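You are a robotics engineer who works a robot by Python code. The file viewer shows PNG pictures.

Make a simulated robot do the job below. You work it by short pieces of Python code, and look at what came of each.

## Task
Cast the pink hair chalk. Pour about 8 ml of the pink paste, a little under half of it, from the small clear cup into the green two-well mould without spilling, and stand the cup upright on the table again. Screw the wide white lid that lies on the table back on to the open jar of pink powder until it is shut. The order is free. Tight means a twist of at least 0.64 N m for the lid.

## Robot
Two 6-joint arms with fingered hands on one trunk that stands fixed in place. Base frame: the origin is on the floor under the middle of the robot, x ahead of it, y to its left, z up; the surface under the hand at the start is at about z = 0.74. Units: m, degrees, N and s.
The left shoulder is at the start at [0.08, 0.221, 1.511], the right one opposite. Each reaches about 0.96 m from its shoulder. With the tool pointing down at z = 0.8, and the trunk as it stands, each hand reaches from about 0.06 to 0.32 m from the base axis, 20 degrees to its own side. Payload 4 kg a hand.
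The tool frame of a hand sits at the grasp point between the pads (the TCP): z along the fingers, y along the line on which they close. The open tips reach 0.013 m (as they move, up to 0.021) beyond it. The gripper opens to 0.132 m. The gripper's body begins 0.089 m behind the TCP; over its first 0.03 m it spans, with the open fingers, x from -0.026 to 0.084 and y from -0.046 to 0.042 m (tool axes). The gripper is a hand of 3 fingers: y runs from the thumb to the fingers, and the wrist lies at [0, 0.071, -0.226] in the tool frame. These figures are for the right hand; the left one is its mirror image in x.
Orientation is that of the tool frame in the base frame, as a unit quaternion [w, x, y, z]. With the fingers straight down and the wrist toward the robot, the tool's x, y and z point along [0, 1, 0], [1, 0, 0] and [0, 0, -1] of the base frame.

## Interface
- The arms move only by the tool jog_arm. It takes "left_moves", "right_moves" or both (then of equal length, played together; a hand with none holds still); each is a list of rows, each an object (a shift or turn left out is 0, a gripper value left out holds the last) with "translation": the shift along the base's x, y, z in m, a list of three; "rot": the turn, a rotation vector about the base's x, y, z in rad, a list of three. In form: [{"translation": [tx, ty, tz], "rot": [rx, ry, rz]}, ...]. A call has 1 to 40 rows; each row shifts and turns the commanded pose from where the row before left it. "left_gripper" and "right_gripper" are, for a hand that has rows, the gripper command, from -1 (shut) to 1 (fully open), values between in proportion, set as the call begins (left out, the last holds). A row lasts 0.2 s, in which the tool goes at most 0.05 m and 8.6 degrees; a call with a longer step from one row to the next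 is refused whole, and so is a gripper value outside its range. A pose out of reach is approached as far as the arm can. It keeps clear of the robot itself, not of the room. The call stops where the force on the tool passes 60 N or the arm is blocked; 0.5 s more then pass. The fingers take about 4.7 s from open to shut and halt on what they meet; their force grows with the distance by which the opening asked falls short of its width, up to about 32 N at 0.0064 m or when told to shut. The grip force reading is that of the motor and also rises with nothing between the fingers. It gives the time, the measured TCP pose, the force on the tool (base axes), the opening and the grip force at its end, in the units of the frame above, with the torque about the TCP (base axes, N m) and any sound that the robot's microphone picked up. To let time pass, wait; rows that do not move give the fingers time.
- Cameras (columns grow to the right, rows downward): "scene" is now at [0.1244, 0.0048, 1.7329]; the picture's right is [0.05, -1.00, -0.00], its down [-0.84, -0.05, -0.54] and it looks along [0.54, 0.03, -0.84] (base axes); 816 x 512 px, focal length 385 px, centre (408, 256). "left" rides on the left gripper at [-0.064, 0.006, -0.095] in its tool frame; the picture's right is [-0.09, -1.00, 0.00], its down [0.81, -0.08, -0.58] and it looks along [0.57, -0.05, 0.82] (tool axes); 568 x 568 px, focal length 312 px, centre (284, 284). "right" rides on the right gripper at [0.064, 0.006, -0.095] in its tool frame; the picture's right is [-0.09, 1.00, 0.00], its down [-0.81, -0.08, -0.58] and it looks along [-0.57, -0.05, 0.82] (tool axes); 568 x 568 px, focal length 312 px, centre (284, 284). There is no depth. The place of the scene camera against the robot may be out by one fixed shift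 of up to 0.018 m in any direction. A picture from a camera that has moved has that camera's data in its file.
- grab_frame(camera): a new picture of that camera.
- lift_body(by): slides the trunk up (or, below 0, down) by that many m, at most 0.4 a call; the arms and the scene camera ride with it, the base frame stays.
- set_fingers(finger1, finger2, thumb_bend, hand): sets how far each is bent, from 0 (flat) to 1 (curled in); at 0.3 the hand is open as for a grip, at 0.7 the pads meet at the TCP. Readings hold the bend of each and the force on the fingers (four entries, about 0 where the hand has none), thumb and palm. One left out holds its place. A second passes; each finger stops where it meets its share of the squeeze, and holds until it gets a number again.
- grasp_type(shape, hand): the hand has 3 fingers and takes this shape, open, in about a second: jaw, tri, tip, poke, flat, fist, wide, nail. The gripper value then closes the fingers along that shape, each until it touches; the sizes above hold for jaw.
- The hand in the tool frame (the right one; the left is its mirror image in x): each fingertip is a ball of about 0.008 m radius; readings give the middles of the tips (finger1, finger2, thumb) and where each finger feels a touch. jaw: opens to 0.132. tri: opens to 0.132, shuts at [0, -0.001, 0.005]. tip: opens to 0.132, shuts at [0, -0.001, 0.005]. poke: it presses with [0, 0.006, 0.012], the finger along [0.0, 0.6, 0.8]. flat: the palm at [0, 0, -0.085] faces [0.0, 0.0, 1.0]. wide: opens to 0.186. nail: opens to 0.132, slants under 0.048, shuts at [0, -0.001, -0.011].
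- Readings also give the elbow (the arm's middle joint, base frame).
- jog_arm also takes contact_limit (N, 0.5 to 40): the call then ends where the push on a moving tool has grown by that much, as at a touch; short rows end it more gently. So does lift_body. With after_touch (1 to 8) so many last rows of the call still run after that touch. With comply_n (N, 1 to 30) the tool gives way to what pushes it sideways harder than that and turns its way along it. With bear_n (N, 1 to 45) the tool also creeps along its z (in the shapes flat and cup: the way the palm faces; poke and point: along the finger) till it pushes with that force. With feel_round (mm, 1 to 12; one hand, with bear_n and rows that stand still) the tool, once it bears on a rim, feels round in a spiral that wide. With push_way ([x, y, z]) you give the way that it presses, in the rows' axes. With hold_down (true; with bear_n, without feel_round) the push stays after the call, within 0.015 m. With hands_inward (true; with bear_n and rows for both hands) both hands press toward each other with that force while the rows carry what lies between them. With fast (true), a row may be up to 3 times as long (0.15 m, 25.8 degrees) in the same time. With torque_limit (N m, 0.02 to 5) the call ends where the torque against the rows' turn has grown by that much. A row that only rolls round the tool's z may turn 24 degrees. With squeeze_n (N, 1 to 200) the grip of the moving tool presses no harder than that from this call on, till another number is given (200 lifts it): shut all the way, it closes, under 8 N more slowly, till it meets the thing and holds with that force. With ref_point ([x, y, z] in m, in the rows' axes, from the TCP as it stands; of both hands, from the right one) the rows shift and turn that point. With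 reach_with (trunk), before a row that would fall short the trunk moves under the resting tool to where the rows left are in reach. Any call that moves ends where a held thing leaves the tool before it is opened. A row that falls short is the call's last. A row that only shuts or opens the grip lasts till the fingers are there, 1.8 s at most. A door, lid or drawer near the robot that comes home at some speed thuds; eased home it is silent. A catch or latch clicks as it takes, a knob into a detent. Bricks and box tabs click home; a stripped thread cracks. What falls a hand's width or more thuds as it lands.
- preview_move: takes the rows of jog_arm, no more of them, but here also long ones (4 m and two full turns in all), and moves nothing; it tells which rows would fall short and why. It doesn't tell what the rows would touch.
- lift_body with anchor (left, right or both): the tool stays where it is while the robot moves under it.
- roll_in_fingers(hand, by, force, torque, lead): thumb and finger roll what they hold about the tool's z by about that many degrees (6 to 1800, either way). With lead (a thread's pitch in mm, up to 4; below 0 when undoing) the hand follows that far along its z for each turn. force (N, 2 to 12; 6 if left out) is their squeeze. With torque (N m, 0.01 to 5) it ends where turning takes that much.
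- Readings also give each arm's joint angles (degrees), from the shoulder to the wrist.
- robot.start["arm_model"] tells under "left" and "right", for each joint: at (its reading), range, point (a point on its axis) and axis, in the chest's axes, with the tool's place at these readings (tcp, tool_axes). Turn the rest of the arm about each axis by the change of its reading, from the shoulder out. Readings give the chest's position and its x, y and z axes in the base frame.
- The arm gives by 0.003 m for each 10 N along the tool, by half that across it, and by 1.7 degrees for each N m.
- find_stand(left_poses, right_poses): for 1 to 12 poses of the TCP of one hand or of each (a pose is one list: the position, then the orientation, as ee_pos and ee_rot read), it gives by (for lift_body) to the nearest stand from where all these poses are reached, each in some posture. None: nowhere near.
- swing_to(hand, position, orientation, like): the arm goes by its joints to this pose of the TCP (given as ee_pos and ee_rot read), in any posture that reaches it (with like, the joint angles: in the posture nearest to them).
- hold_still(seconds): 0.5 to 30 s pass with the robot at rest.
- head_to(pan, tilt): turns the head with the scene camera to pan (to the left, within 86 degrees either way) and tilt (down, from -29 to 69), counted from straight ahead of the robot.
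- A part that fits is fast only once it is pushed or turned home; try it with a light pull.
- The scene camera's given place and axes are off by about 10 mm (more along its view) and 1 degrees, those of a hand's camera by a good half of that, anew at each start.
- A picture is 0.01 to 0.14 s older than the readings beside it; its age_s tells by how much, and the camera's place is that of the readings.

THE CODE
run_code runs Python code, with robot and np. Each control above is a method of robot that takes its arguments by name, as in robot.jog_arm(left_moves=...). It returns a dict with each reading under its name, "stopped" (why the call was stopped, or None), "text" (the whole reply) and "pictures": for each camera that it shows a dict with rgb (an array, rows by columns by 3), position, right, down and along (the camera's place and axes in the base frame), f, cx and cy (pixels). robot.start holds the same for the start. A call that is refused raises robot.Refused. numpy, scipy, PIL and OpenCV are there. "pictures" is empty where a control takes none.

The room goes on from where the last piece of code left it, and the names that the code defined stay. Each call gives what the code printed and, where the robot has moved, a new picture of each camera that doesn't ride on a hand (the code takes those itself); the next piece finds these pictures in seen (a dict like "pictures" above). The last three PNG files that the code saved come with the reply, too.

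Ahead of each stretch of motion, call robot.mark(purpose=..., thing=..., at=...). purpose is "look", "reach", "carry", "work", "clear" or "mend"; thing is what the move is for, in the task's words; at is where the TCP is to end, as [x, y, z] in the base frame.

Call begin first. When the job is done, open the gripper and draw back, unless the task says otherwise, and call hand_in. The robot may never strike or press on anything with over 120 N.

Request:
begin()

```text
The code runs in /workdir/runs/start0.
t: 0.0
left_ee_pos: [0.7286, 0.2207, 0.9804]
left_ee_rot: [0.174, 0.685, 0.686, 0.175]
left_ft_force: [-0.1, 0.2, -0.5]
left_torque: [0.0, -0.01, 0.0]
left_grip_width: 0.1318
left_grasp_force: 0.0
left_shape: jaw
left_bend: [0.3, 0.3, 0.3]
left_finger forces: [0.0, 0.1, 0.0, 0.0, 0.0, 0.0]
left_fingertips: [[-0.0112, 0.0729, 0.0045], [0.0116, 0.0742, 0.0045], [-0.0003, -0.0747, 0.0038]]
left_joint angles: [0.0, 36.7, 0.0, 56.7, 0.0, -104.6, 0.1]
left_elbow: [0.3363, 0.224, 1.234]
right_ee_pos: [0.6493, -0.2038, 0.9557]
right_ee_rot: [-0.001, 0.707, 0.707, 0.0]
right_ft_force: [0.1, 0.2, -0.6]
right_torque: [0.01, -0.03, 0.0]
right_grip_width: 0.1321
right_grasp_force: 0.1
right_shape: jaw
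right_bend: [0.3, 0.3, 0.3]
right_finger forces: [0.1, 0.1, 0.1, 0.0, 0.1, 0.0]
right_fingertips: [[0.0123, 0.0745, 0.0057], [-0.0119, 0.0736, 0.0049], [0.0, -0.0749, 0.0032]]
right_joint angles: [-1.5, 50.7, 0.0, 25.4, 1.1, -116.0, 1.6]
right_elbow: [0.3956, -0.2137, 1.3044]
trunk travel left (down, up): [-0.764, 0.076]
chest position: [0.0057, 0.0001, 1.5108]
chest axes: [[1.0, 0.0, -0.0038], [0.0, 1.0, 0.0], [0.0038, 0.0, 1.0]]
head pan, tilt: [3.1, 57.1]
at 0 s; pictures: scene
```

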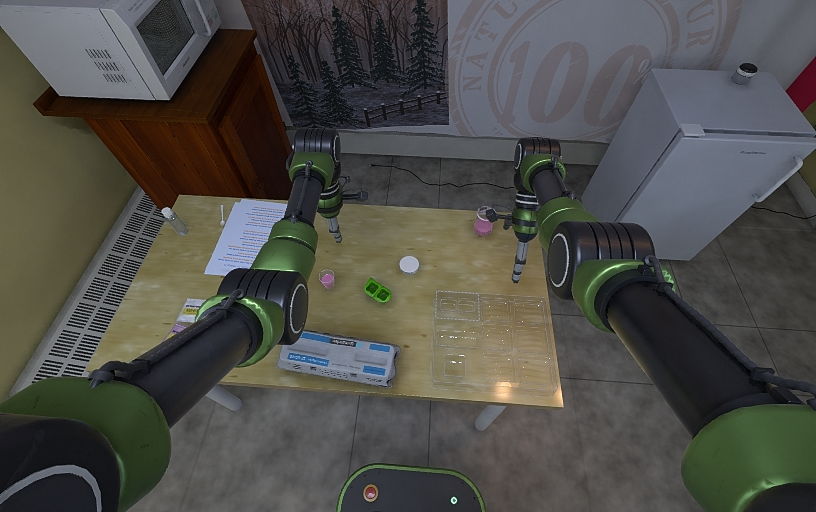

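```python
from PIL import Image
import json
print(robot.start.keys())
print(robot.start['arm_model'])
P={}
for c in ['scene','left','right']:
    r=robot.grab_frame(camera=c)
    P[c]=r['pictures'][c]
    print(c,{k:v for k,v in P[c].items() if k!='rgb'})
def crop(p,box,s,name):
    im=Image.fromarray(p['rgb']).crop(box)
    im=im.resize((int(im.width*s),int(im.height*s)),Image.LANCZOS); im.save(name)
crop(P['scene'],(290,180,530,330),5,'a.png')
crop(P['left'],(0,0,568,568),1.6,'l.png')
crop(P['right'],(0,0,568,568),1.6,'r.png')
```

```text
dict_keys(['stopped', 'text', 't', 'left_ee_pos', 'left_ee_rot', 'left_ft_force', 'left_torque', 'left_grip_width', 'left_grasp_force', 'left_shape', 'left_bend', 'left_finger forces', 'left_fingertips', 'left_joint angles', 'left_elbow', 'right_ee_pos', 'right_ee_rot', 'right_ft_force', 'right_torque', 'right_grip_width', 'right_grasp_force', 'right_shape', 'right_bend', 'right_finger forces', 'right_fingertips', 'right_joint angles', 'right_elbow', 'trunk travel left (down, up)', 'chest position', 'chest axes', 'head pan, tilt', 'pictures', 'arm_model'])
{'left': {'at': [0.01, 36.66, 0.0, 56.72, 0.02, -104.57, 0.1], 'range': [[-107.0, 107.0], [-66.0, 124.0], [0.0, 0.0], [2.0, 147.0], [-164.0, 164.0], [-115.0, 115.0], [-172.0, 172.0]], 'point': [[0.0738, 0.2207, 0.104], [0.0742, 0.2208, 0.0004], [0.1417, 0.2208, -0.0895], [0.3296, 0.2208, -0.2767], [0.4412, 0.2208, -0.3077], [0.6733, 0.2209, -0.2932], [0.66, 0.2208, -0.3619]], 'axis': [[-0.0038, 0.0, 1.0], [0.0002, -1.0, 0.0], [0.0, 0.0, 0.0], [0.0002, -1.0, 0.0], [-0.998, -0.0001, -0.0627], [0.0001, -1.0, 0.0003], [0.1904, 0.0003, 0.9817]], 'slides': [False, False, False, False, False, False, False], 'tcp': [0.721, 0.221, -0.5247], 'tool_axes': [[-0.0018, 1.0, 0.0], [0.8744, 0.0016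, 0.4852], [0.4852, 0.0009, -0.8744]]}, 'right': {'at': [-1.48, 50.68, 0.0, 25.44, 1.05, -115.98, 1.59], 'range': [[-107.0, 107.0], [-66.0, 124.0], [0.0, 0.0], [2.0, 147.0], [-164.0, 164.0], [-115.0, 115.0], [-172.0, 172.0]], 'point': [[0.0738, -0.2209, 0.104], [0.0742, -0.2209, 0.0004], [0.1615, -0.2187, -0.0705], [0.389, -0.2128, -0.2067], [0.4864, -0.2103, -0.2694], [0.7123, -0.2045, -0.3243], [0.6676, -0.2045, -0.3782]], 'axis': [[0.0038, 0.0, -1.0], [0.0257, -0.9997, 0.0], [0.0, 0.0, 0.0], [0.0257, -0.9997, 0.0], [0.9714, 0.025, -0.2362], [0.0214, -0.9996, -0.0178], [-0.6381, 0.0001, -0.7699]], 'slides': [False, False, False, False, False, False, False], 'tcp': [0.643, -0.2045, -0.5503], 'tool_axes': [[0.0, 1.0, 0.0001], [1.0, 0.0, 0.0061], [0.0061, 0.0001, -1.0]]}}
scene {'position': array([0.1244, 0.0048, 1.7329]), 'right': array([ 5.370e-02, -9.986e-01, -2.000e-04]), 'down': array([-0.8404, -0.0451, -0.5401]), 'along': array([ 0.5393,  0.0292, -0.8416]), 'f': 384.9, 'cx': 408.0, 'cy': 256.0, 'age_s': 0.024}
left {'position': array([0.6885, 0.1595, 1.0669]), 'right': array([-0.8741, -0.0938, -0.4766]), 'down': array([-0.3432,  0.8136,  0.4693]), 'along': array([ 0.3438,  0.5737, -0.7434]), 'f': 312.3, 'cx': 284.0, 'cy': 284.0, 'age_s': 0.034}
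right {'position': array([ 0.6568, -0.1404,  1.0506]), 'right': array([ 0.9956, -0.0942, -0.0029]), 'down': array([-0.0754, -0.8148,  0.5748]), 'along': array([-0.0565, -0.5721, -0.8183]), 'f': 312.3, 'cx': 284.0, 'cy': 284.0, 'age_s': 0.026}
at 0 s; pictures: a.png, l.png, r.png
```

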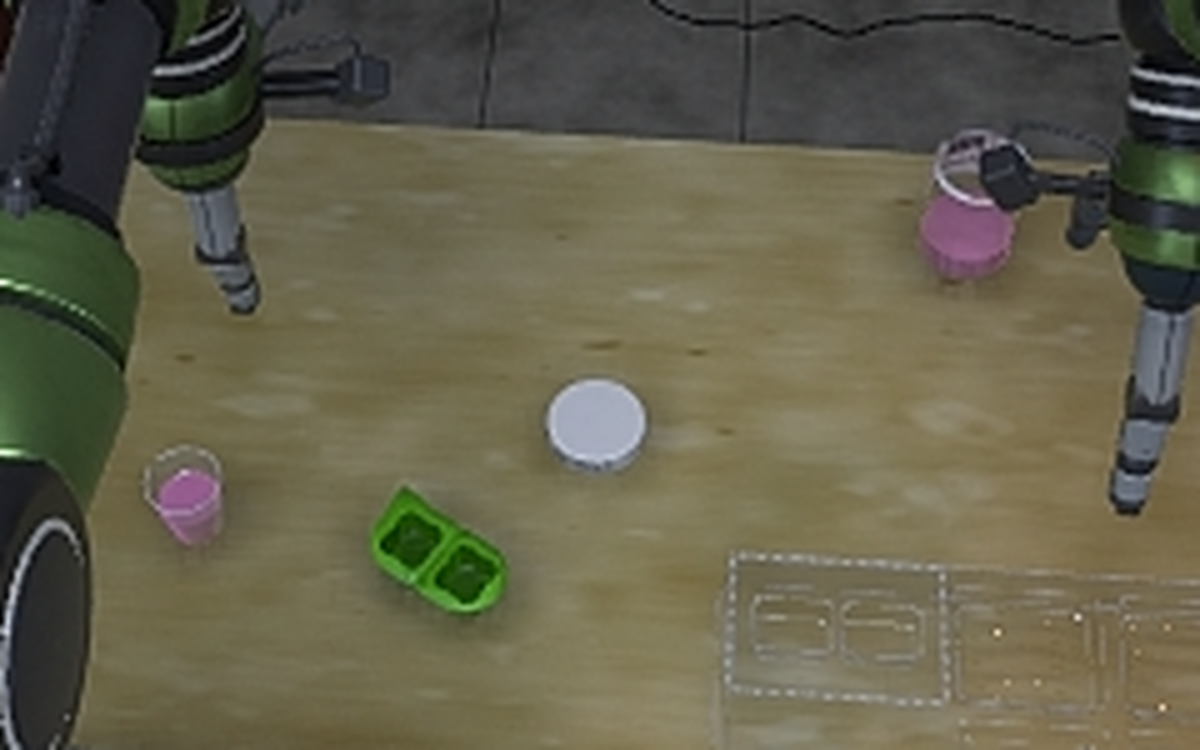

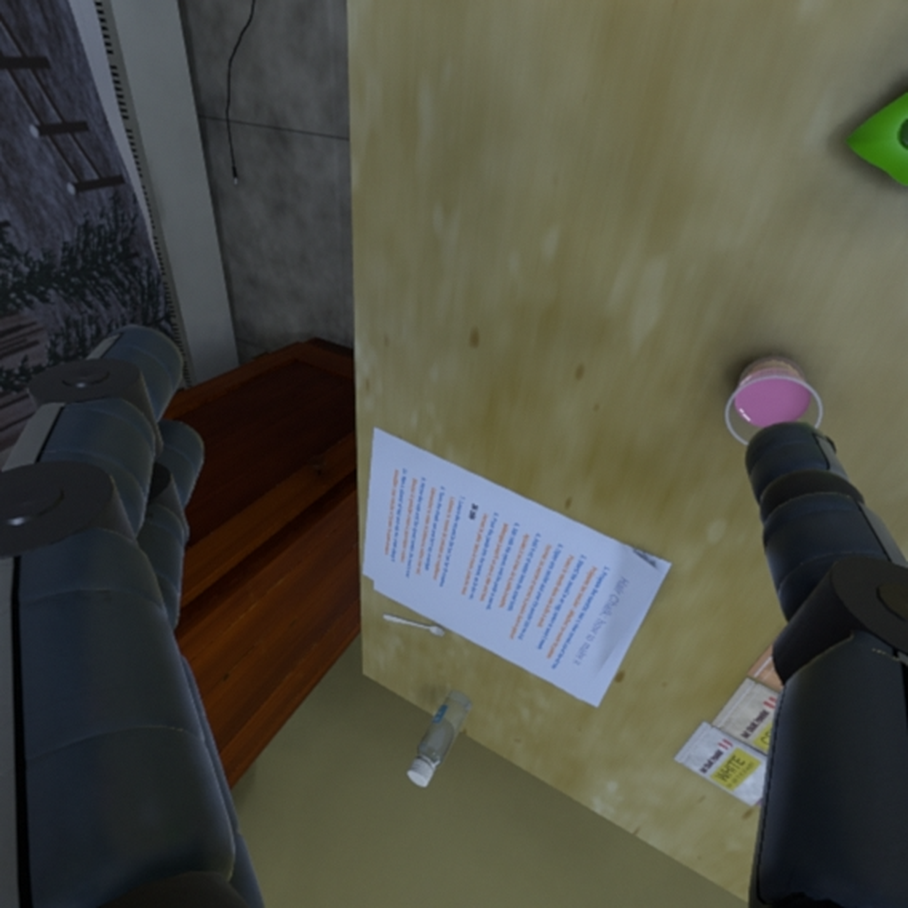

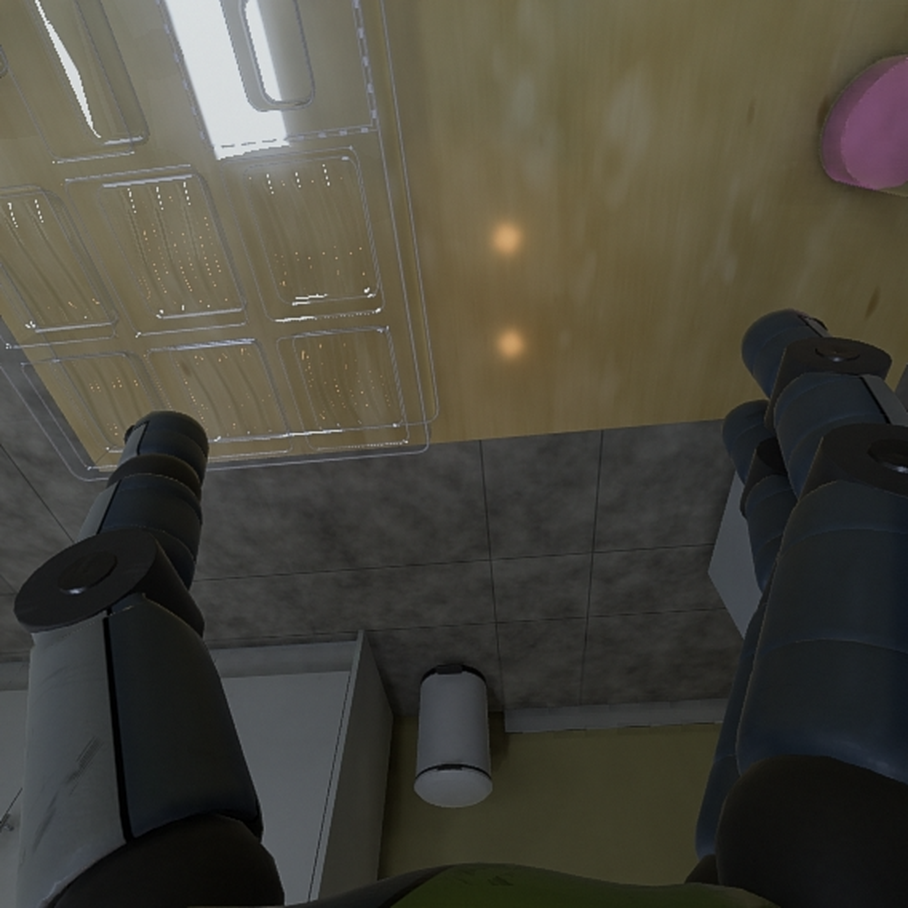

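```python
from scipy.spatial.transform import Rotation as Rot
np.set_printoptions(precision=4,suppress=True,linewidth=150)
def ray(p,u,v):
    d=p['along']+p['right']*(u-p['cx'])/p['f']+p['down']*(v-p['cy'])/p['f']
    return np.array(p['position']),d/np.linalg.norm(d)
def onz(p,u,v,z):
    o,d=ray(p,u,v); return o+d*(z-o[2])/d[2]
def proj(p,X):
    d=np.asarray(X)-p['position']; 
    return np.stack([p['cx']+p['f']*(d@p['right'])/(d@p['along']),p['cy']+p['f']*(d@p['down'])/(d@p['along'])],-1)
def tri(rs):
    A=np.zeros((3,3));b=np.zeros(3)
    for o,d in rs:
        M=np.eye(3)-np.outer(d,d);A+=M;b+=M@o
    X=np.linalg.solve(A,b)
    return X,[np.linalg.norm(np.cross(X-o,d)) for o,d in rs]
S=P['scene'];L=P['left'];R_=P['right']
def s(u,v): return (290+u/5,180+v/5)
print('cup rim',tri([ray(S,*s(183,482)),ray(L,774/1.6,412/1.6)]))
print('cup paste',tri([ray(S,*s(189,493)),ray(L,772/1.6,402/1.6)]))
print('mould tip',tri([ray(S,*s(404,485)),ray(L,847/1.6,140/1.6)]))
print('paper corner',tri([ray(S,205,273),ray(L,598/1.6,706/1.6)]))
print('knot',tri([ray(S,*s(185,357)),ray(L,580/1.6,371/1.6)]))
print('knot R',tri([ray(S,*s(948,283)),ray(R_,825/1.6,108/1.6)]))
for n,uv,z in [('cup base',(197,530),.74),('lid',(597,421),.755),('mould w1',(409,541),.76),('mould w2',(466,572),.76),('jar base',(962,255),.74),('jar powder',(967,230),.77),('jar top',(982,167),.83)]:
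    print(n,onz(S,*s(*uv),z))
for uv in [(176,195),(563,406),(540,212),(285,331),(400,346),(392,386),(278,368),(435,291),(549,297)]:
    print(uv,onz(S,*uv,.74))
crop(S,(455,190,515,250),14,'a.png')
crop(S,(310,250,430,315),10,'b.png')
crop(L,(430,200,540,300),8,'l.png')
```

```text
cup rim (array([0.6428, 0.2634, 0.8024]), [np.float64(0.003992804966573672), np.float64(0.003992804966573738)])
cup paste (array([0.6434, 0.2632, 0.7892]), [np.float64(0.00473478039596589), np.float64(0.004734780395965831)])
mould tip (array([0.6635, 0.1492, 0.7681]), [np.float64(0.0080312632918644), np.float64(0.008031263291864488)])
paper corner (array([0.6528, 0.6236, 0.7592]), [np.float64(0.005019843019746675), np.float64(0.00501984301974688)])
knot (array([0.7431, 0.2835, 0.776 ]), [np.float64(0.0038717783070516916), np.float64(0.003871778307051716)])
knot R (array([ 0.7674, -0.1571,  0.8567]), [np.float64(0.00700041381093259), np.float64(0.007000413810932712)])
cup base [0.6444 0.2628 0.74  ]
lid [0.7223 0.033  0.755 ]
mould w1 [0.6334 0.1357 0.76  ]
mould w2 [0.6155 0.1015 0.76  ]
jar base [ 0.8683 -0.1933  0.74  ]
jar powder [ 0.8654 -0.1914  0.77  ]
jar top [ 0.8672 -0.1906  0.83  ]
(176, 195) [0.9652 0.8432 0.74  ]
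(563, 406) [ 0.3447 -0.3637  0.74  ]
(540, 212) [ 0.9567 -0.3874  0.74  ]
(285, 331) [0.5002 0.3609 0.74  ]
(400, 346) [0.4749 0.0452 0.74  ]
(392, 386) [0.3699 0.0586 0.74  ]
(278, 368) [0.3994 0.3561 0.74  ]
(435, 291) [ 0.6446 -0.0453  0.74  ]
(549, 297) [ 0.6428 -0.3722  0.74  ]
at 0 s; pictures: a.png, b.png, l.png
```

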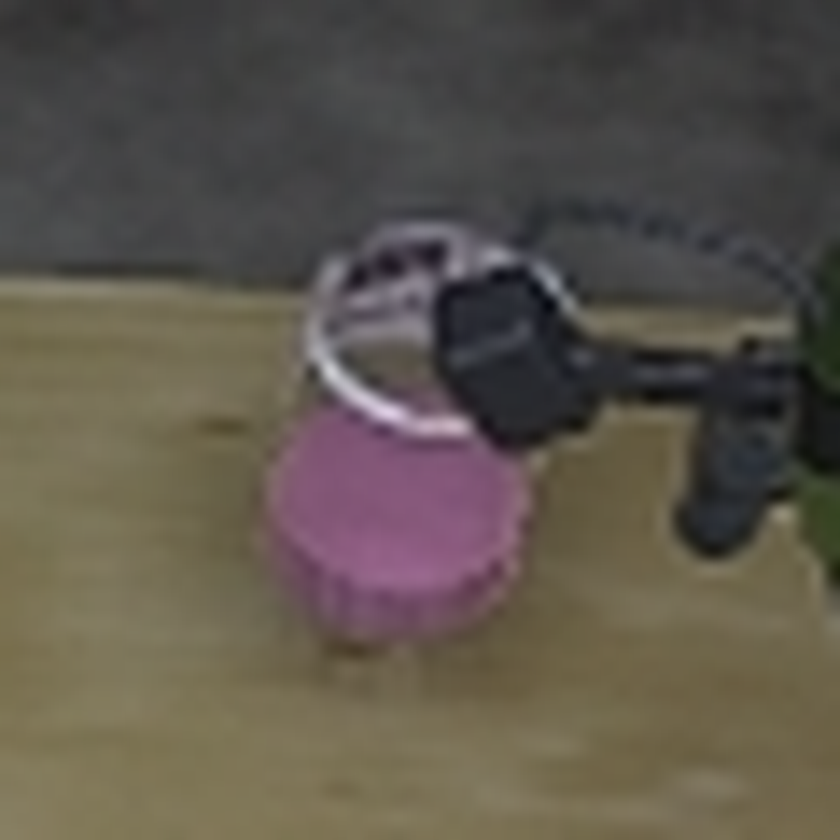

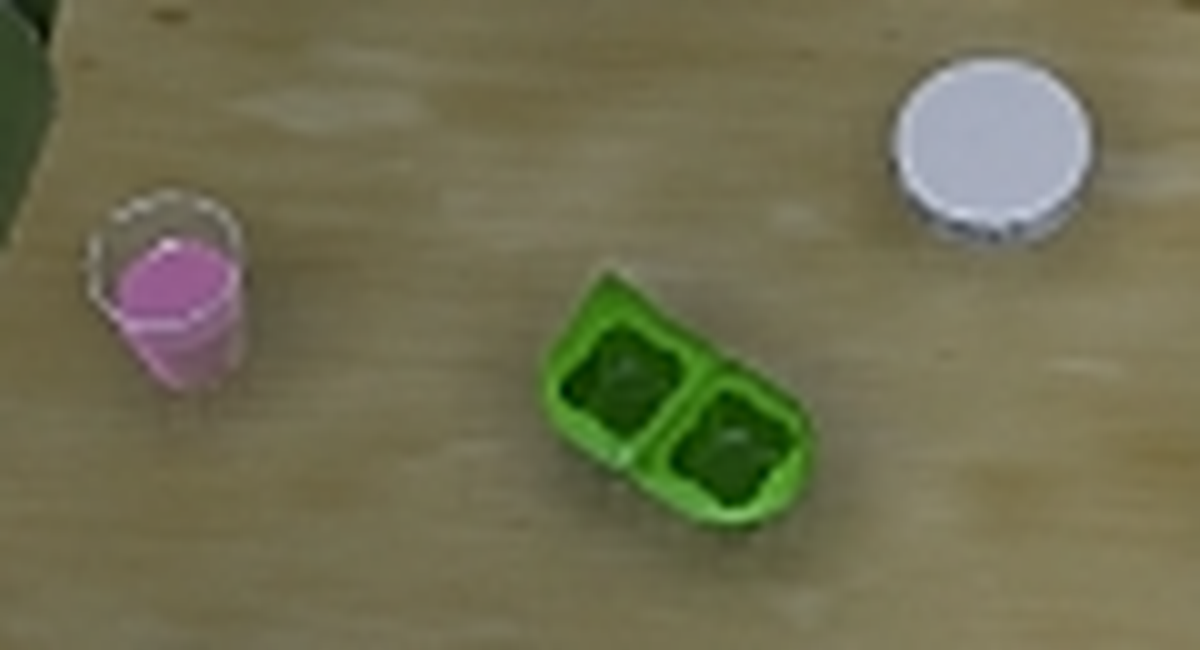

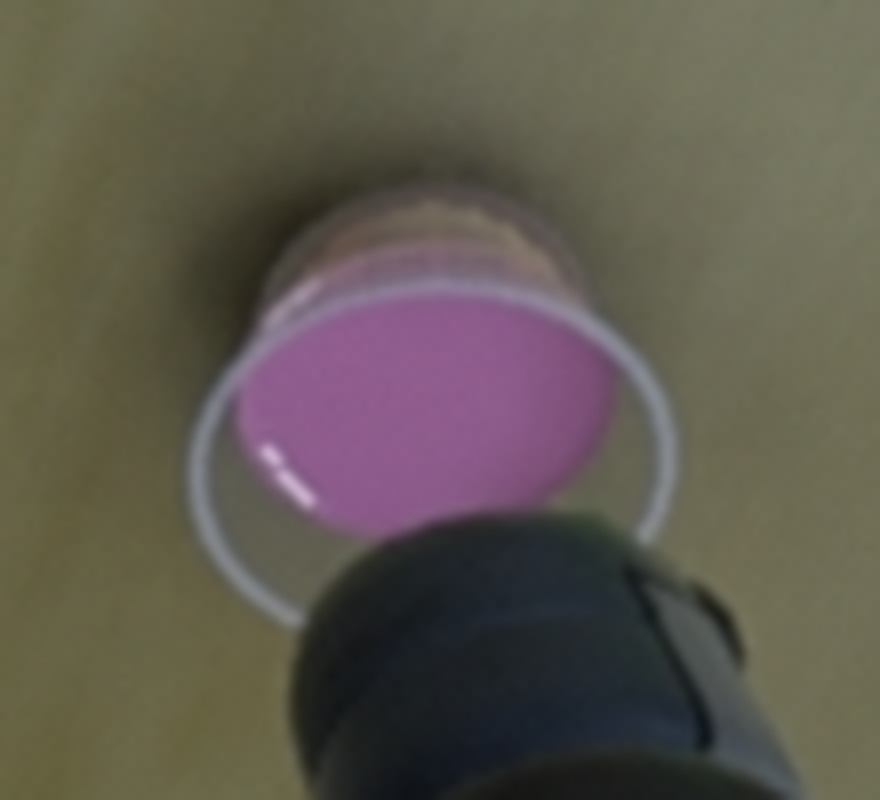

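```python
from scipy.optimize import least_squares
AM=robot.start['arm_model']
CH0=np.array(robot.start['chest position']); CA=np.array(robot.start['chest axes']).T
def q2R(q): return Rot.from_quat([q[1],q[2],q[3],q[0]]).as_matrix()
def R2q(R):
    q=Rot.from_matrix(R).as_quat(); return [float(q[3]),float(q[0]),float(q[1]),float(q[2])]
def rod(a,t):
    K=np.array([[0,-a[2],a[1]],[a[2],0,-a[0]],[-a[1],a[0],0]]); return np.eye(3)+np.sin(t)*K+(1-np.cos(t))*K@K
JI=[0,1,3,4,5,6]
def fk(h,q,chz,pts=False):
    m=AM[h];R=np.eye(3);t=np.zeros(3);ps=[]
    for k,i in enumerate(JI):
        a=np.array(m['axis'][i]);a=a/np.linalg.norm(a);p=np.array(m['point'][i])
        ps.append(R@p+t)
        Ri=rod(a,np.radians(q[k]-m['at'][i]))
        t=t+R@(p-Ri@p);R=R@Ri
    ch=np.array([CH0[0],CH0[1],chz])
    pos=CA@(R@np.array(m['tcp'])+t)+ch; RR=CA@R@np.array(m['tool_axes']).T
    if pts: return pos,RR,[CA@p+ch for p in ps]
    return pos,RR
def lim(h):
    r=np.array(AM[h]['range'])[JI]; return r[:,0],r[:,1]
def ik(h,pos,R,chz,q0):
    lo,hi=lim(h)
    def f(q):
        p,RR=fk(h,q,chz); return np.r_[(p-pos)*1000,np.degrees(Rot.from_matrix(RR@R.T).as_rotvec())*3]
    r=least_squares(f,np.clip(q0,lo+.01,hi-.01),bounds=(lo,hi),max_nfev=40)
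    return r.x,np.linalg.norm(r.fun)
def jq(r,h): return np.array(r[h+'_joint angles'])[JI]
for h in ['left','right']:
    p,R,ps=fk(h,jq(robot.start,h),CH0[2],True); print(p,R2q(R),np.array(ps)); print((np.array(ps)-p)@R)
def Rside(h,yaw,pitch):
    # fingers point along yaw (deg, left +), pitched down; camera up
    y,p=np.radians([yaw,pitch])
    z=np.array([np.cos(y)*np.cos(p),np.sin(y)*np.cos(p),-np.sin(p)])
    yy=np.array([-np.sin(y),np.cos(y),0])*(1 if h=='left' else -1)
    return np.c_[np.cross(yy,z),yy,z]
def Rdown(a):
    # tool y at azimuth a
    a=np.radians(a); y=np.array([np.cos(a),np.sin(a),0]);z=np.array([0,0,-1.]);return np.c_[np.cross(y,z),y,z]
import time
t0=time.time()
for chz in [1.35,1.28,1.2]:
  for yaw in [0,-20,-35,-50]:
    q=jq(robot.start,'left');out=[]
    for pos,pit in [((.644,.263,.77),35),((.61,.14,.80),35),((.61,.14,.80),70),((.61,.14,.80),105)]:
        q,e=ik('left',np.array(pos),Rside('left',yaw,pit),chz,q); out.append(f"{np.round(q).astype(int)} {e:.0f}")
    print(chz,yaw,*out,sep=' | ')
print(time.time()-t0)
```

```text
[0.7249 0.2211 0.9836] [0.17556814531477485, 0.6843565705095725, 0.6854326336840375, 0.17610796527150827] [[0.0799 0.2208 1.6145]
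 [0.0799 0.2209 1.5109]
 [0.3344 0.2209 1.233 ]
 [0.4459 0.2208 1.2016]
 [0.6781 0.2209 1.2153]
 [0.6645 0.2208 1.1467]]
[[ 0.001  -0.2613 -0.8635]
 [ 0.0011 -0.3112 -0.7728]
 [ 0.0005 -0.222  -0.4066]
 [ 0.0003 -0.1394 -0.3254]
 [-0.      0.0706 -0.2256]
 [-0.0001  0.0257 -0.172 ]]
[ 0.6465 -0.204   0.9581] [0.0002692649282238186, 0.707102599629125, 0.7071104029830987, 0.0008479901010229896] [[ 0.0799 -0.2208  1.6145]
 [ 0.0799 -0.2208  1.5109]
 [ 0.394  -0.2126  1.3027]
 [ 0.4911 -0.2101  1.2396]
 [ 0.7168 -0.2042  1.1838]
 [ 0.6718 -0.2041  1.1301]]
[[-0.0162 -0.5656 -0.6573]
 [-0.0163 -0.5657 -0.5537]
 [-0.0083 -0.2519 -0.345 ]
 [-0.0058 -0.1549 -0.2818]
 [ 0.      0.0707 -0.2256]
 [ 0.      0.0257 -0.172 ]]
1.35 | 0 | [ 17   4  80  64 -62  30] 0 | [ -2  -5  94  56 -49  48] 0 | [ -1  11  89  40 -82  85] 0 | [ -1  35  53  41 -99  99] 0
1.35 | -20 | [ 23  12  68  64 -84  17] 0 | [  7   1  88  63 -74  31] 0 | [  1  16  83  44 -96  67] 0 | [  -3   41   43   36 -107   82] 0
1.35 | -35 | [ 24  22  55  61 -97   5] 0 | [ 11   8  80  64 -91  21] 0 | [   2   20   77   44 -105   54] 0 | [  -5   44   37   30 -112   69] 0
1.35 | -50 | [  25   36   32   53 -104  -11] 0 | [  13   16   68   61 -104   11] 0 | [   3   25   69   41 -114   40] 0 | [  -7   47   31   22 -115   56] 1
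1.28 | 0 | [ 17   2  93  59 -68  42] 0 | [ -2  -5 106  49 -56  59] 0 | [ -1  13  98  40 -90  92] 0 | [  -1   35   65   43 -108  108] 0
1.28 | -20 | [ 23  10  83  64 -90  28] 0 | [  7   0 100  61 -80  41] 0 | [   1   17   92   46 -103   75] 0 | [  -3   40   56   39 -115   92] 11
1.28 | -35 | [  24   19   71   63 -104   18] 0 | [ 11   7  92  64 -96  32] 0 | [   2   21   87   47 -113   62] 0 | [  -5   56   23   30 -115   72] 26
1.28 | -50 | [  25   29   56   58 -114    5] 0 | [  13   15   82   65 -110   22] 0 | [   2   22   84   45 -115   50] 24 | [  -7   66    2   21 -111   54] 23
1.2 | 0 | [ 17   3 105  55 -75  54] 0 | [ -2  -3 117  43 -66  70] 0 | [  -1   17  106   40 -100  100] 0 | [  -1   37   75   46 -115  117] 7
1.2 | -20 | [ 23  11  95  64 -96  40] 0 | [  7   3 111  59 -86  53] 0 | [   1   21  101   48 -112   84] 0 | [  -3   38   72   45 -115  104] 49
1.2 | -35 | [  24   19   85   67 -109   30] 0 | [  11    9  103   66 -101   44] 0 | [   2   22   98   51 -115   73] 19 | [  -5   72    2   30 -115   71] 42
1.2 | -50 | [  24   23   76   66 -115   20] 20 | [  13   16   93   69 -115   35] 0 | [   3   20   97   51 -115   61] 50 | [  -8   72    2   23 -115   61] 47
0.6981801986694336
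at 0 s; pictures: none, as the robot has not moved
```

```python
for chz in [1.36,1.32,1.28,1.2]:
  for pit in [15,25,35]:
    out=[]
    for yaw in [-20,0,20]:
        q,e=ik('right',np.array((.867,-.19,.78)),Rside('right',yaw,pit),chz,np.array([0,20,60,50,-60,30.])); out.append(f"{yaw}: {np.round(q).astype(int)} {e:.0f}")
    print(chz,pit,*out,sep=' | ')
def yawrange(h,pos,chz):
    res={}
    for sg in [1,-1]:
        q=np.array([0,40,50,0,-110,0.])
        for a in range(-20,-20+sg*200,sg*10):
            q,e=ik(h,np.array(pos),Rdown(a),chz,q); res[a]=(q,e)
    return res
for pos in [(.722,.033,.755),(.68,.0,.84),(.60,.015,.84),(.72,.03,.84)]:
  for chz in [1.40,1.36,1.32,1.28,1.2]:
    res=yawrange('left',pos,chz)
    print(pos,chz,''.join('#' if res[a][1]<.5 else '.' for a in sorted(res)),[a for a in sorted(res) if (res[a][1]<.5)!=(res.get(a-10,(0,9))[1]<.5)])
```

```text
1.36 | 15 | -20: [ -4  43  12 133 -25 -39] 38 | 0: [  2  43  12 105 -40 -22] 43 | 20: [  7  45  12  88 -53 -16] 64
1.36 | 25 | -20: [ -3  45  12 118 -22 -19] 27 | 0: [  2  45  12  94 -39  -8] 34 | 20: [  6  47  12  80 -53  -6] 56
1.36 | 35 | -20: [ -3  47  12  96 -21   7] 21 | 0: [  2  48  12  82 -39   8] 30 | 20: [  6  49  12  72 -53   5] 52
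1.32 | 15 | -20: [ -4  44  12 137 -26 -43] 15 | 0: [  3  45  12 105 -42 -23] 21 | 20: [  8  47  12  88 -57 -16] 45
1.32 | 25 | -20: [ -3  46  12 120 -21 -22] 3 | 0: [  3  47  12  94 -42  -7] 12 | 20: [  7  49  12  80 -57  -5] 37
1.32 | 35 | -20: [ -3  45  21  79 -21  25] 0 | 0: [  3  50  12  80 -42  10] 8 | 20: [  7  51  12  71 -57   6] 34
1.28 | 15 | -20: [ -4  38  29 122 -20 -28] 0 | 0: [  4  47  12 105 -46 -23] 0 | 20: [  9  49  12  88 -61 -15] 27
1.28 | 25 | -20: [ -3  36  39  74 -19  27] 0 | 0: [  4  40  32  81 -44  10] 0 | 20: [  8  51  12  79 -61  -4] 19
1.28 | 35 | -20: [ -3  38  42  51 -27  56] 0 | 0: [  4  42  34  67 -48  29] 0 | 20: [  8  54  12  70 -62   9] 17
1.2 | 15 | -20: [ -4  30  57  62 -19  35] 0 | 0: [  4  32  53  78 -45  15] 0 | 20: [ 10  47  27  84 -69  -3] 0
1.2 | 25 | -20: [ -3  32  61  41 -28  62] 0 | 0: [  4  34  56  65 -50  34] 0 | 20: [ 10  46  35  73 -71  13] 0
1.2 | 35 | -20: [ -3  35  61  34 -39  76] 0 | 0: [  4  38  56  55 -56  48] 0 | 20: [  9  49  34  65 -73  25] 0
(0.722, 0.033, 0.755) 1.4 ....................................... []
(0.722, 0.033, 0.755) 1.36 .....#............................#.... [-160, -150, 130, 140]
(0.722, 0.033, 0.755) 1.32 .......#............................... [-140, -130]
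(0.722, 0.033, 0.755) 1.28 .........#....................#........ [-120, -110, 90, 100]
(0.722, 0.033, 0.755) 1.2 ....................................... []
(0.68, 0.0, 0.84) 1.4 ....................................... []
(0.68, 0.0, 0.84) 1.36 ...........#...............#........... [-100, -90, 60, 70]
(0.68, 0.0, 0.84) 1.32 ....................................... []
(0.68, 0.0, 0.84) 1.28 ..............#.........#.............. [-70, -60, 30, 40]
(0.68, 0.0, 0.84) 1.2 ....................................... []
(0.6, 0.015, 0.84) 1.4 ..##############.......##############.. [-190, -50, 20, 160]
(0.6, 0.015, 0.84) 1.36 ....................................... []
(0.6, 0.015, 0.84) 1.32 ....................................... []
(0.6, 0.015, 0.84) 1.28 ....................................... []
(0.6, 0.015, 0.84) 1.2 ....................................... []
(0.72, 0.03, 0.84) 1.4 ....................................... []
(0.72, 0.03, 0.84) 1.36 .........#............................. [-120, -110]
(0.72, 0.03, 0.84) 1.32 ....................................... []
(0.72, 0.03, 0.84) 1.28 ...........................#........... [60, 70]
(0.72, 0.03, 0.84) 1.2 ....................................... []
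at 0 s; pictures: none, as the robot has not moved
```

```python
def wrap(a): return (a+180)%360-180
def aik(h,pos,R,chz):
    # closed form, via the left model (right = mirror). returns list of q (no limits applied), or [] if too far
    pos=np.array(pos,float);R=np.array(R)
    if h=='right':
        M=np.diag([1,-1,1.]);pos=M@pos;R=M@R@np.diag([-1,1,1.])
    m=AM['left'];at=np.array(m['at'])[JI]
    p=CA.T@(pos-np.array([CH0[0],0,chz]));Rc=CA.T@R
    W=p+Rc@np.array([0,.0706,-.2256])
    S0=np.array([.074,.2208,.0004]);d=W-S0
    q1=np.degrees(np.arctan2(d[1],d[0]));r=np.hypot(d[0],d[1]);z=d[2]
    u=np.array([.3296-.0742,-.2767-.0004]);f=np.array([.6733-.3296,-.2932+.2767])
    lu,lf=np.linalg.norm(u),np.linalg.norm(f);au,af=np.degrees(np.arctan2(u[1],u[0])),np.degrees(np.arctan2(f[1],f[0]))
    D=np.hypot(r,z);c=(D*D-lu*lu-lf*lf)/(2*lu*lf)
    if c>1: return []
    out=[]
    for e in [np.arccos(c)]:
        a1=np.degrees(np.arctan2(z,r)-np.arctan2(lf*np.sin(e),lu+lf*np.cos(e)))
        q2=at[1]+a1-au;q4=at[2]+np.degrees(e)-(af-au)
        R3=rod([0,0,1],np.radians(q1))@rod([0,-1,0],np.radians(q2-at[1]+q4-at[2]))
        a5=np.array([-.998,0,-.0627]);a5/=np.linalg.norm(a5);a6=np.array([0,-1.,0])
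        T0=rod(a6,np.radians(-at[4]))@np.array(m['tool_axes']).T
        B=np.c_[a5,a6,np.cross(a5,a6)]
        E=Rot.from_matrix(B.T@R3.T@Rc@T0.T@B).as_euler('XYX',degrees=True)
        out.append(np.array([q1,q2,q4,wrap(E[0]+180),-E[1],wrap(E[2]+180)]))
        out.append(np.array([q1,q2,q4,E[0],E[1],E[2]]))
    return out
LO,HI=lim('left')
def marg(q): return min((q-LO).min(),(HI-q).min())
for h in ['left','right']:
    print(aik(h,robot.start[h+'_ee_pos'],q2R(robot.start[h+'_ee_rot']),CH0[2]))
print(aik('right',(.867,-.19,.78),Rside('right',0,25),1.28))
A=list(range(-180,180,10))
print(' '*33+''.join('|' if a%90==0 else ' ' for a in A))
for pos in [(.722,.033,.755),(.72,.03,.84),(.68,.0,.84),(.60,.015,.84),(.54,.1,.84)]:
  for chz in [1.5,1.45,1.40,1.36,1.32,1.28,1.2,1.1]:
    ss=[]
    for k in [0,1]:
        ss.append(''.join((' ' if not (o:=aik('left',pos,Rdown(a),chz)) else '#' if marg(o[k])>1 else '.') for a in A))
    print(f"{str(pos):24s} {chz:5.2f}  [{ss[0]}] [{ss[1]}]")
```

```text
[array([  -0.0394,   37.8181,   54.236 ,   -0.0511, -103.4886,    0.0326]), array([  -0.0394,   37.8181,   54.236 ,  179.9489,  103.4886, -179.9674])]
[array([  -1.4889,   55.2932,   15.6716,    1.0679, -111.03  ,    1.3718]), array([  -1.4889,   55.2932,   15.6716, -178.9321,  111.03  , -178.6282])]
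[array([  3.8962,  40.2701,  31.4684,  81.3935, -44.1391,   9.5373]), array([   3.8962,   40.2701,   31.4684,  -98.6065,   44.1391, -170.4627])]
                                 |        |        |        |        
(0.722, 0.033, 0.755)     1.50  [                                    ] [                                    ]
(0.722, 0.033, 0.755)     1.45  [                                    ] [                                    ]
(0.722, 0.033, 0.755)     1.40  [                                    ] [                                    ]
(0.722, 0.033, 0.755)     1.36  [##                             ###.#] [##                             ##...]
(0.722, 0.033, 0.755)     1.32  [#####                        #####.#] [.####                        ####...]
(0.722, 0.033, 0.755)     1.28  [######                     #######..] [.#####                     ######...]
(0.722, 0.033, 0.755)     1.20  [#########                #########..] [.########                ########...]
(0.722, 0.033, 0.755)     1.10  [###########           ############..] [.##########           ##########....]
(0.72, 0.03, 0.84)        1.50  [                                    ] [                                    ]
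(0.72, 0.03, 0.84)        1.45  [##                              ##.#] [##                              #...]
(0.72, 0.03, 0.84)        1.40  [#####                        #####.#] [.####                        ####...]
(0.72, 0.03, 0.84)        1.36  [#######                    #######..] [.######                    ######...]
(0.72, 0.03, 0.84)        1.32  [########                  ########..] [.#######                  #######...]
(0.72, 0.03, 0.84)        1.28  [#########               ##########..] [.########               #########...]
(0.72, 0.03, 0.84)        1.20  [###########            ###########..] [.##########            #########....]
(0.72, 0.03, 0.84)        1.10  [########....         .....########..] [.#######....         .....######....]
(0.68, 0.0, 0.84)         1.50  [#                               ##.#] [#                               #...]
(0.68, 0.0, 0.84)         1.45  [#####                       ######.#] [#####                       #####...]
(0.68, 0.0, 0.84)         1.40  [#######                   ########.#] [#######                   #######...]
(0.68, 0.0, 0.84)         1.36  [#########               ##########.#] [.########               ########....]
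(0.68, 0.0, 0.84)         1.32  [##########             ###########.#] [.#########             #########....]
(0.68, 0.0, 0.84)         1.28  [############         #############.#] [.###########         ###########....]
(0.68, 0.0, 0.84)         1.20  [#########......   ......##########.#] [.########......   ......########....]
(0.68, 0.0, 0.84)         1.10  [#######...................#######...] [.######...................######....]
(0.6, 0.015, 0.84)        1.50  [########                ##########.#] [########                #########...]
(0.6, 0.015, 0.84)        1.45  [############         #############.#] [############         ###########....]
(0.6, 0.015, 0.84)        1.40  [############.........#############.#] [############.........###########....]
(0.6, 0.015, 0.84)        1.36  [##########.............###########.#] [.#########.............#########....]
(0.6, 0.015, 0.84)        1.32  [#########...............##########.#] [.########...............########....]
(0.6, 0.015, 0.84)        1.28  [########.................########..#] [.#######.................#######....]
(0.6, 0.015, 0.84)        1.20  [#######...................#######..#] [.######...................######....]
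(0.6, 0.015, 0.84)        1.10  [#####.......................#####...] [.####.......................####....]
(0.54, 0.1, 0.84)         1.50  [##################################..] [.#############......#############...]
(0.54, 0.1, 0.84)         1.45  [############..........############..] [.###########..........###########...]
(0.54, 0.1, 0.84)         1.40  [##########..............##########..] [.#########..............#########...]
(0.54, 0.1, 0.84)         1.36  [#########................#########..] [.########................########...]
(0.54, 0.1, 0.84)         1.32  [########..................########..] [.#######..................#######...]
(0.54, 0.1, 0.84)         1.28  [########..................########..] [.#######..................#######...]
(0.54, 0.1, 0.84)         1.20  [######......................######..] [.#####......................#####...]
(0.54, 0.1, 0.84)         1.10  [.#..............................##..] [.#..............................#...]
at 0 s; pictures: none, as the robot has not moved
```

```python
def avg(c,n=6):
    ps=[robot.grab_frame(camera=c)['pictures'][c] for _ in range(n)]
    p=dict(ps[-1]); p['fl']=np.mean([q['rgb'].astype(float) for q in ps],0); p['rgb']=np.round(p['fl']).astype(np.uint8); return p
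def pose(r,h): return np.array(r[h+'_ee_pos']),q2R(r[h+'_ee_rot'])
V={}
def snap(name,c,r,n=6):
    p=avg(c,n)
    if c!='scene': p['tp'],p['tR']=pose(r,c); p['tips']=np.array(r[c+'_fingertips'])
    p['cam']=c;V[name]=p;return p
last=robot.start
S=snap('S0','scene',last);snap('L0','left',last);snap('R0','right',last)
crop(S,(260,270,580,420),4.5,'a.png')
def path(p0,R0,p1,R1,n,ease=True):
    s=np.linspace(0,1,n+1)
    if ease: s=0.5*s+0.5*(1-np.cos(np.pi*s))/2
    rv=Rot.from_matrix(R1@R0.T).as_rotvec()
    return [(p0+(np.array(p1)-p0)*t,Rot.from_rotvec(rv*t).as_matrix()@R0) for t in s]
def rows(ps):
    return [{'translation':[float(x) for x in b[0]-a[0]],'rot':[float(x) for x in Rot.from_matrix(b[1]@a[1].T).as_rotvec()]} for a,b in zip(ps[:-1],ps[1:])]
for chz in [1.28,1.26]:
  for yaw in [0,-8,-15]:
    print(chz,yaw,[np.round(aik('left',pos,Rside('left',yaw,pit),chz)[0]).astype(int).tolist() for pos,pit in [((.644,.263,.77),37),((.61,.13,.80),80),((.61,.13,.80),95),((.61,.13,.80),105)]])
  for yaw in [0,-10]:
    print('R',chz,yaw,[np.round(aik('right',pos,Rside('right',yaw,pit),chz)[0]).astype(int).tolist() for pos,pit in [((.86,-.19,.78),18),((.75,-.19,.84),18),((.69,-.02,.78),18)]])
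pl=path(*pose(last,'left'),(.58,.272,1.08),Rside('left',-8,37),16)
pr=path(*pose(last,'right'),(.75,-.19,1.08),Rside('right',0,18),16)
print(robot.preview_move(left_moves=rows(pl),right_moves=rows(pr))['text'])
print(max(np.degrees(np.linalg.norm(r['rot'])) for r in rows(pr)))
```

```text
1.28 0 [[16, 3, 93, 58, -69, 45], [-2, 19, 92, 40, -97, 98], [-2, 28, 78, 42, -105, 105], [-2, 35, 65, 43, -108, 108]]
1.28 -8 [[19, 6, 90, 60, -78, 38], [-2, 20, 89, 42, -101, 92], [-2, 30, 75, 42, -109, 99], [-3, 37, 62, 42, -112, 102]]
1.28 -15 [[21, 9, 86, 62, -85, 34], [-1, 22, 87, 43, -106, 86], [-3, 31, 73, 42, -112, 93], [-4, 38, 59, 41, -115, 96]]
R 1.28 0 [[4, 38, 30, 92, -44, -5], [5, 12, 83, 68, -50, 30], [-18, 6, 80, 66, -25, 32]]
R 1.28 -10 [[0, 35, 37, 94, -31, -1], [0, 10, 85, 59, -37, 40], [-23, 7, 79, 39, -12, 61]]
1.26 0 [[16, 3, 97, 57, -71, 48], [-2, 20, 94, 40, -99, 100], [-2, 29, 80, 42, -107, 107], [-2, 35, 68, 44, -110, 111]]
1.26 -8 [[19, 6, 93, 60, -80, 41], [-2, 21, 92, 42, -104, 94], [-2, 30, 77, 43, -111, 101], [-3, 37, 65, 43, -114, 104]]
1.26 -15 [[21, 9, 90, 62, -87, 36], [-1, 23, 89, 44, -108, 88], [-3, 32, 75, 42, -115, 95], [-4, 39, 62, 42, -117, 98]]
R 1.26 0 [[4, 35, 40, 86, -44, 4], [5, 12, 86, 65, -51, 34], [-18, 6, 84, 59, -27, 40]]
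R 1.26 -10 [[0, 32, 45, 85, -31, 9], [0, 10, 88, 55, -38, 45], [-23, 7, 83, 31, -15, 70]]
right hand would fall short: row 1, 2, 3, 4, 5, 6, 7, 8, 9, 10 (row 1: joint 5 at its end (1 is at the shoulder); short by 0.004 m and 3.0 degrees; another posture of the arm reaches the last pose; with reach_with the robot looks for a place from which the rows are in reach)
left fingertips at the last pose, as now bent (base frame): [[0.599, 0.344, 1.088], [0.585, 0.346, 1.069], [0.571, 0.197, 1.079]]
right fingertips at the last pose, as now bent (base frame): [[0.757, -0.264, 1.092], [0.749, -0.264, 1.069], [0.752, -0.115, 1.081]]
8.819435981277223
at 0 s; pictures: scene, a.png
```

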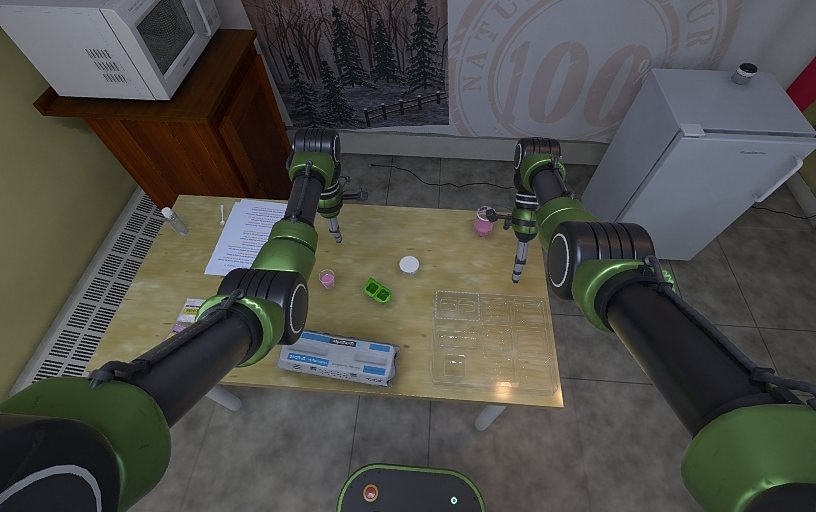

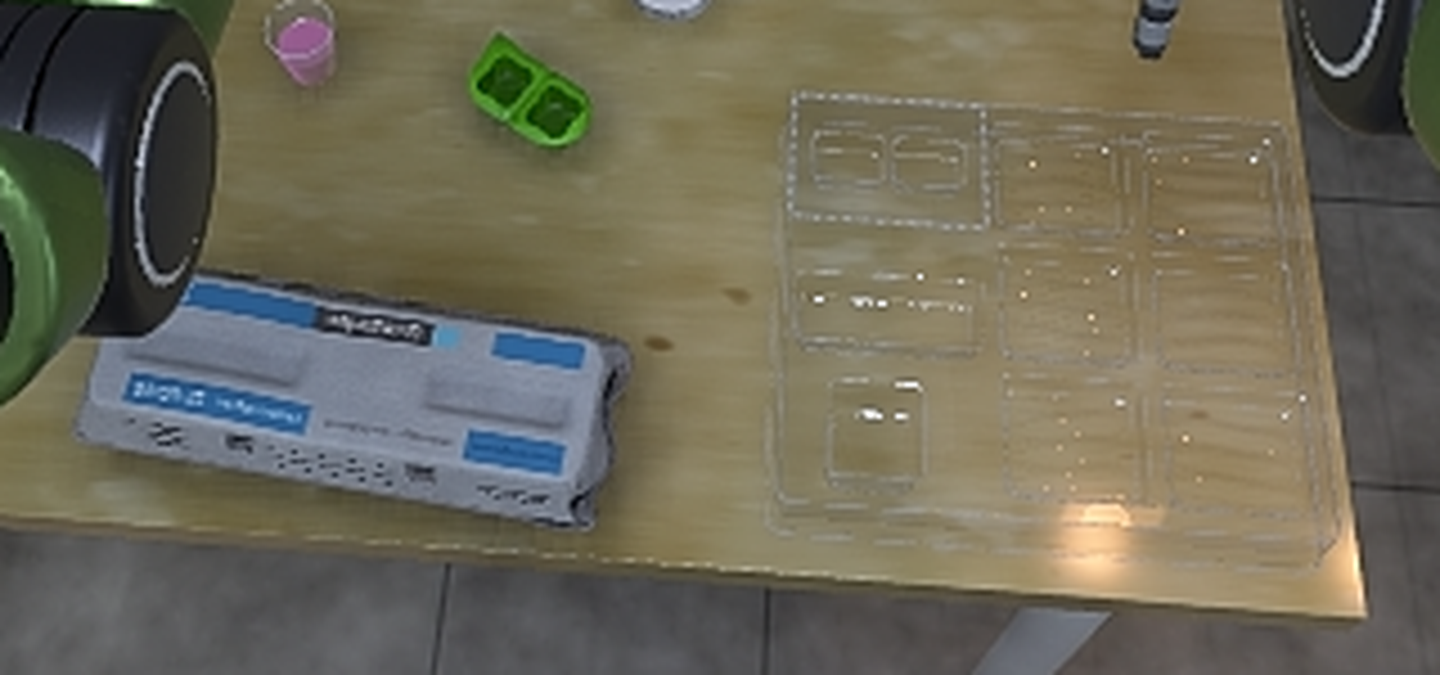

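```python
def jpath(r,h,p1,R1,n,k=0):
    chz=r['chest position'][2];p0,R0=pose(r,h);q0=jq(r,h);q1=aik(h,p1,R1,chz)[k]
    f0=fk(h,q0,chz);f1=fk(h,q1,chz)
    s=np.linspace(0,1,n+1);s=0.5*s+0.5*(1-np.cos(np.pi*s))/2
    e0=Rot.from_matrix(R0@f0[1].T).as_rotvec();e1=Rot.from_matrix(R1@f1[1].T).as_rotvec()
    out=[]
    for t in s:
        p,R=fk(h,q0+(q1-q0)*t,chz)
        out.append((p+(p0-f0[0])*(1-t)+(np.array(p1)-f1[0])*t,(Rot.from_rotvec(e0*(1-t)+e1*t)*Rot.from_matrix(R)).as_matrix()))
    return out
def mx(rw): return max(np.linalg.norm(r['translation']) for r in rw),max(np.degrees(np.linalg.norm(r['rot'])) for r in rw)
pl=jpath(last,'left',(.58,.268,1.08),Rside('left',-5,37),18)
pr=jpath(last,'right',(.75,-.19,1.08),Rside('right',0,20),18)
print(np.c_[[p[0] for p in pl],[p[0] for p in pr]]);print(mx(rows(pl)),mx(rows(pr)))
print(robot.preview_move(left_moves=rows(pl),right_moves=rows(pr))['text'])
```

```text
[[ 0.7286  0.2207  0.9804  0.6493 -0.2038  0.9557]
 [ 0.727   0.2236  0.9791  0.6567 -0.1992  0.95  ]
 [ 0.7247  0.2271  0.978   0.6658 -0.1935  0.944 ]
 [ 0.7216  0.2312  0.9773  0.6765 -0.187   0.9385]
 [ 0.7174  0.2358  0.9773  0.6884 -0.18    0.9344]
 [ 0.7121  0.2408  0.9783  0.7013 -0.1729  0.9323]
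 [ 0.7055  0.2459  0.9805  0.7144 -0.1662  0.9331]
 [ 0.6975  0.251   0.984   0.7271 -0.1605  0.937 ]
 [ 0.6882  0.2558  0.9891  0.7388 -0.1561  0.9444]
 [ 0.6777  0.2602  0.9956  0.7487 -0.1536  0.9549]
 [ 0.6662  0.2639  1.0036  0.7565 -0.1531  0.9681]
 [ 0.654   0.2668  1.0127  0.7619 -0.1546  0.9832]
 [ 0.6416  0.2689  1.0227  0.7648 -0.1578  0.9995]
 [ 0.6291  0.2701  1.0332  0.7653 -0.1624  1.016 ]
 [ 0.6171  0.2705  1.0439  0.7639 -0.168   1.0319]
 [ 0.6059  0.2704  1.0543  0.7612 -0.174   1.0467]
 [ 0.5959  0.2698  1.064   0.7576 -0.1799  1.0599]
 [ 0.5872  0.2689  1.0727  0.7537 -0.1853  1.071 ]
 [ 0.58    0.268   1.08    0.75   -0.19    1.08  ]]
(np.float64(0.016343534518013444), np.float64(6.4719097560134085)) (np.float64(0.01715908944073259), np.float64(8.028548807298575))
every row is in reach
left fingertips at the last pose, as now bent (base frame): [[0.596, 0.341, 1.088], [0.581, 0.342, 1.069], [0.575, 0.193, 1.079]]
right fingertips at the last pose, as now bent (base frame): [[0.757, -0.265, 1.091], [0.748, -0.265, 1.069], [0.752, -0.116, 1.08]]
at 0 s; pictures: scene
```

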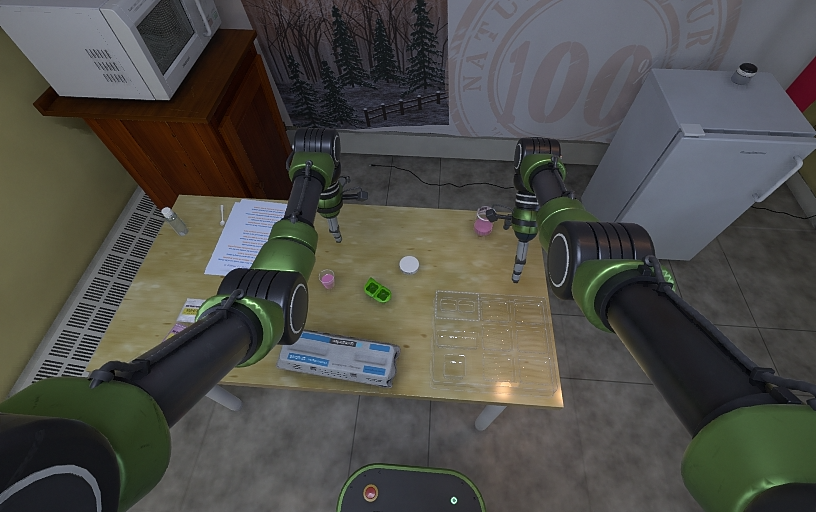

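```python
def show(r,hs=('left','right')):
    print('t',r['t'],'stopped',r['stopped'],'chest',r['chest position'], {k:r[k] for k in r if 'sound' in k})
    for h in hs:
        print(h,*[f"{k}={r[h+'_'+k]}" for k in ['ee_pos','ee_rot','ft_force','torque','grip_width','grasp_force','bend','finger forces','fingertips','joint angles']])
robot.mark(purpose='reach',thing='small clear cup',at=[.644,.263,.77])
last=robot.jog_arm(left_moves=rows(pl),right_moves=rows(pr),left_gripper=0.15,right_gripper=0.5)
print(last['text']);print(last['pictures'].keys())
for n,c in [('S1','scene'),('L1','left'),('R1','right')]: snap(n,c,last)
crop(V['L1'],(0,0,568,568),2,'l.png');crop(V['R1'],(0,0,568,568),2,'r.png')
```

```text
t: 5.0
left_ee_pos: [0.5796, 0.267, 1.08]
left_ee_rot: [0.445, 0.039, 0.894, -0.02]
left_ft_force: [-0.5, -0.1, -0.1]
left_torque: [0.02, -0.01, 0.01]
left_grip_width: 0.0761
left_grasp_force: 0.1
left_shape: jaw
left_bend: [0.47, 0.47, 0.47]
left_finger forces: [0.0, 0.0, 0.0, 0.1, 0.0, 0.1]
left_fingertips: [[-0.0117, 0.0466, 0.0053], [0.0117, 0.0463, 0.005], [-0.0008, -0.0473, 0.0042]]
left_joint angles: [22.4, -3.3, 0.0, 113.6, 58.7, -85.9, 51.2]
left_elbow: [0.0969, 0.2295, 1.1367]
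right_ee_pos: [0.747, -0.1904, 1.0824]
right_ee_rot: [0.0, 0.82, -0.001, 0.572]
right_ft_force: [0.3, 0.0, -0.2]
right_torque: [-0.04, 0.0, -0.03]
right_grip_width: 0.0999
right_grasp_force: 0.1
right_shape: jaw
right_bend: [0.4, 0.4, 0.4]
right_finger forces: [0.1, 0.0, 0.1, 0.1, 0.0, 0.0]
right_fingertips: [[0.012, 0.0577, 0.0054], [-0.0109, 0.0574, 0.0067], [-0.0002, -0.0589, 0.0041]]
right_joint angles: [5.1, 11.4, 0.0, 86.6, 63.4, -51.8, 36.8]
right_elbow: [0.1902, -0.2329, 1.1486]
left joints allow a turn about the tool's z of: [240.0, -90.0]
right joints allow a turn about the tool's z of: [70.0, -260.0]
trunk travel left (down, up): [-0.764, 0.076]
chest position: [0.0029, 0.0008, 1.5128]
chest axes: [[1.0, 0.0, -0.0021], [0.0, 1.0, -0.0001], [0.0021, 0.0001, 1.0]]
head pan, tilt: [3.1, 57.1]
dict_keys([])
at 5 s; pictures: scene, l.png, r.png
```

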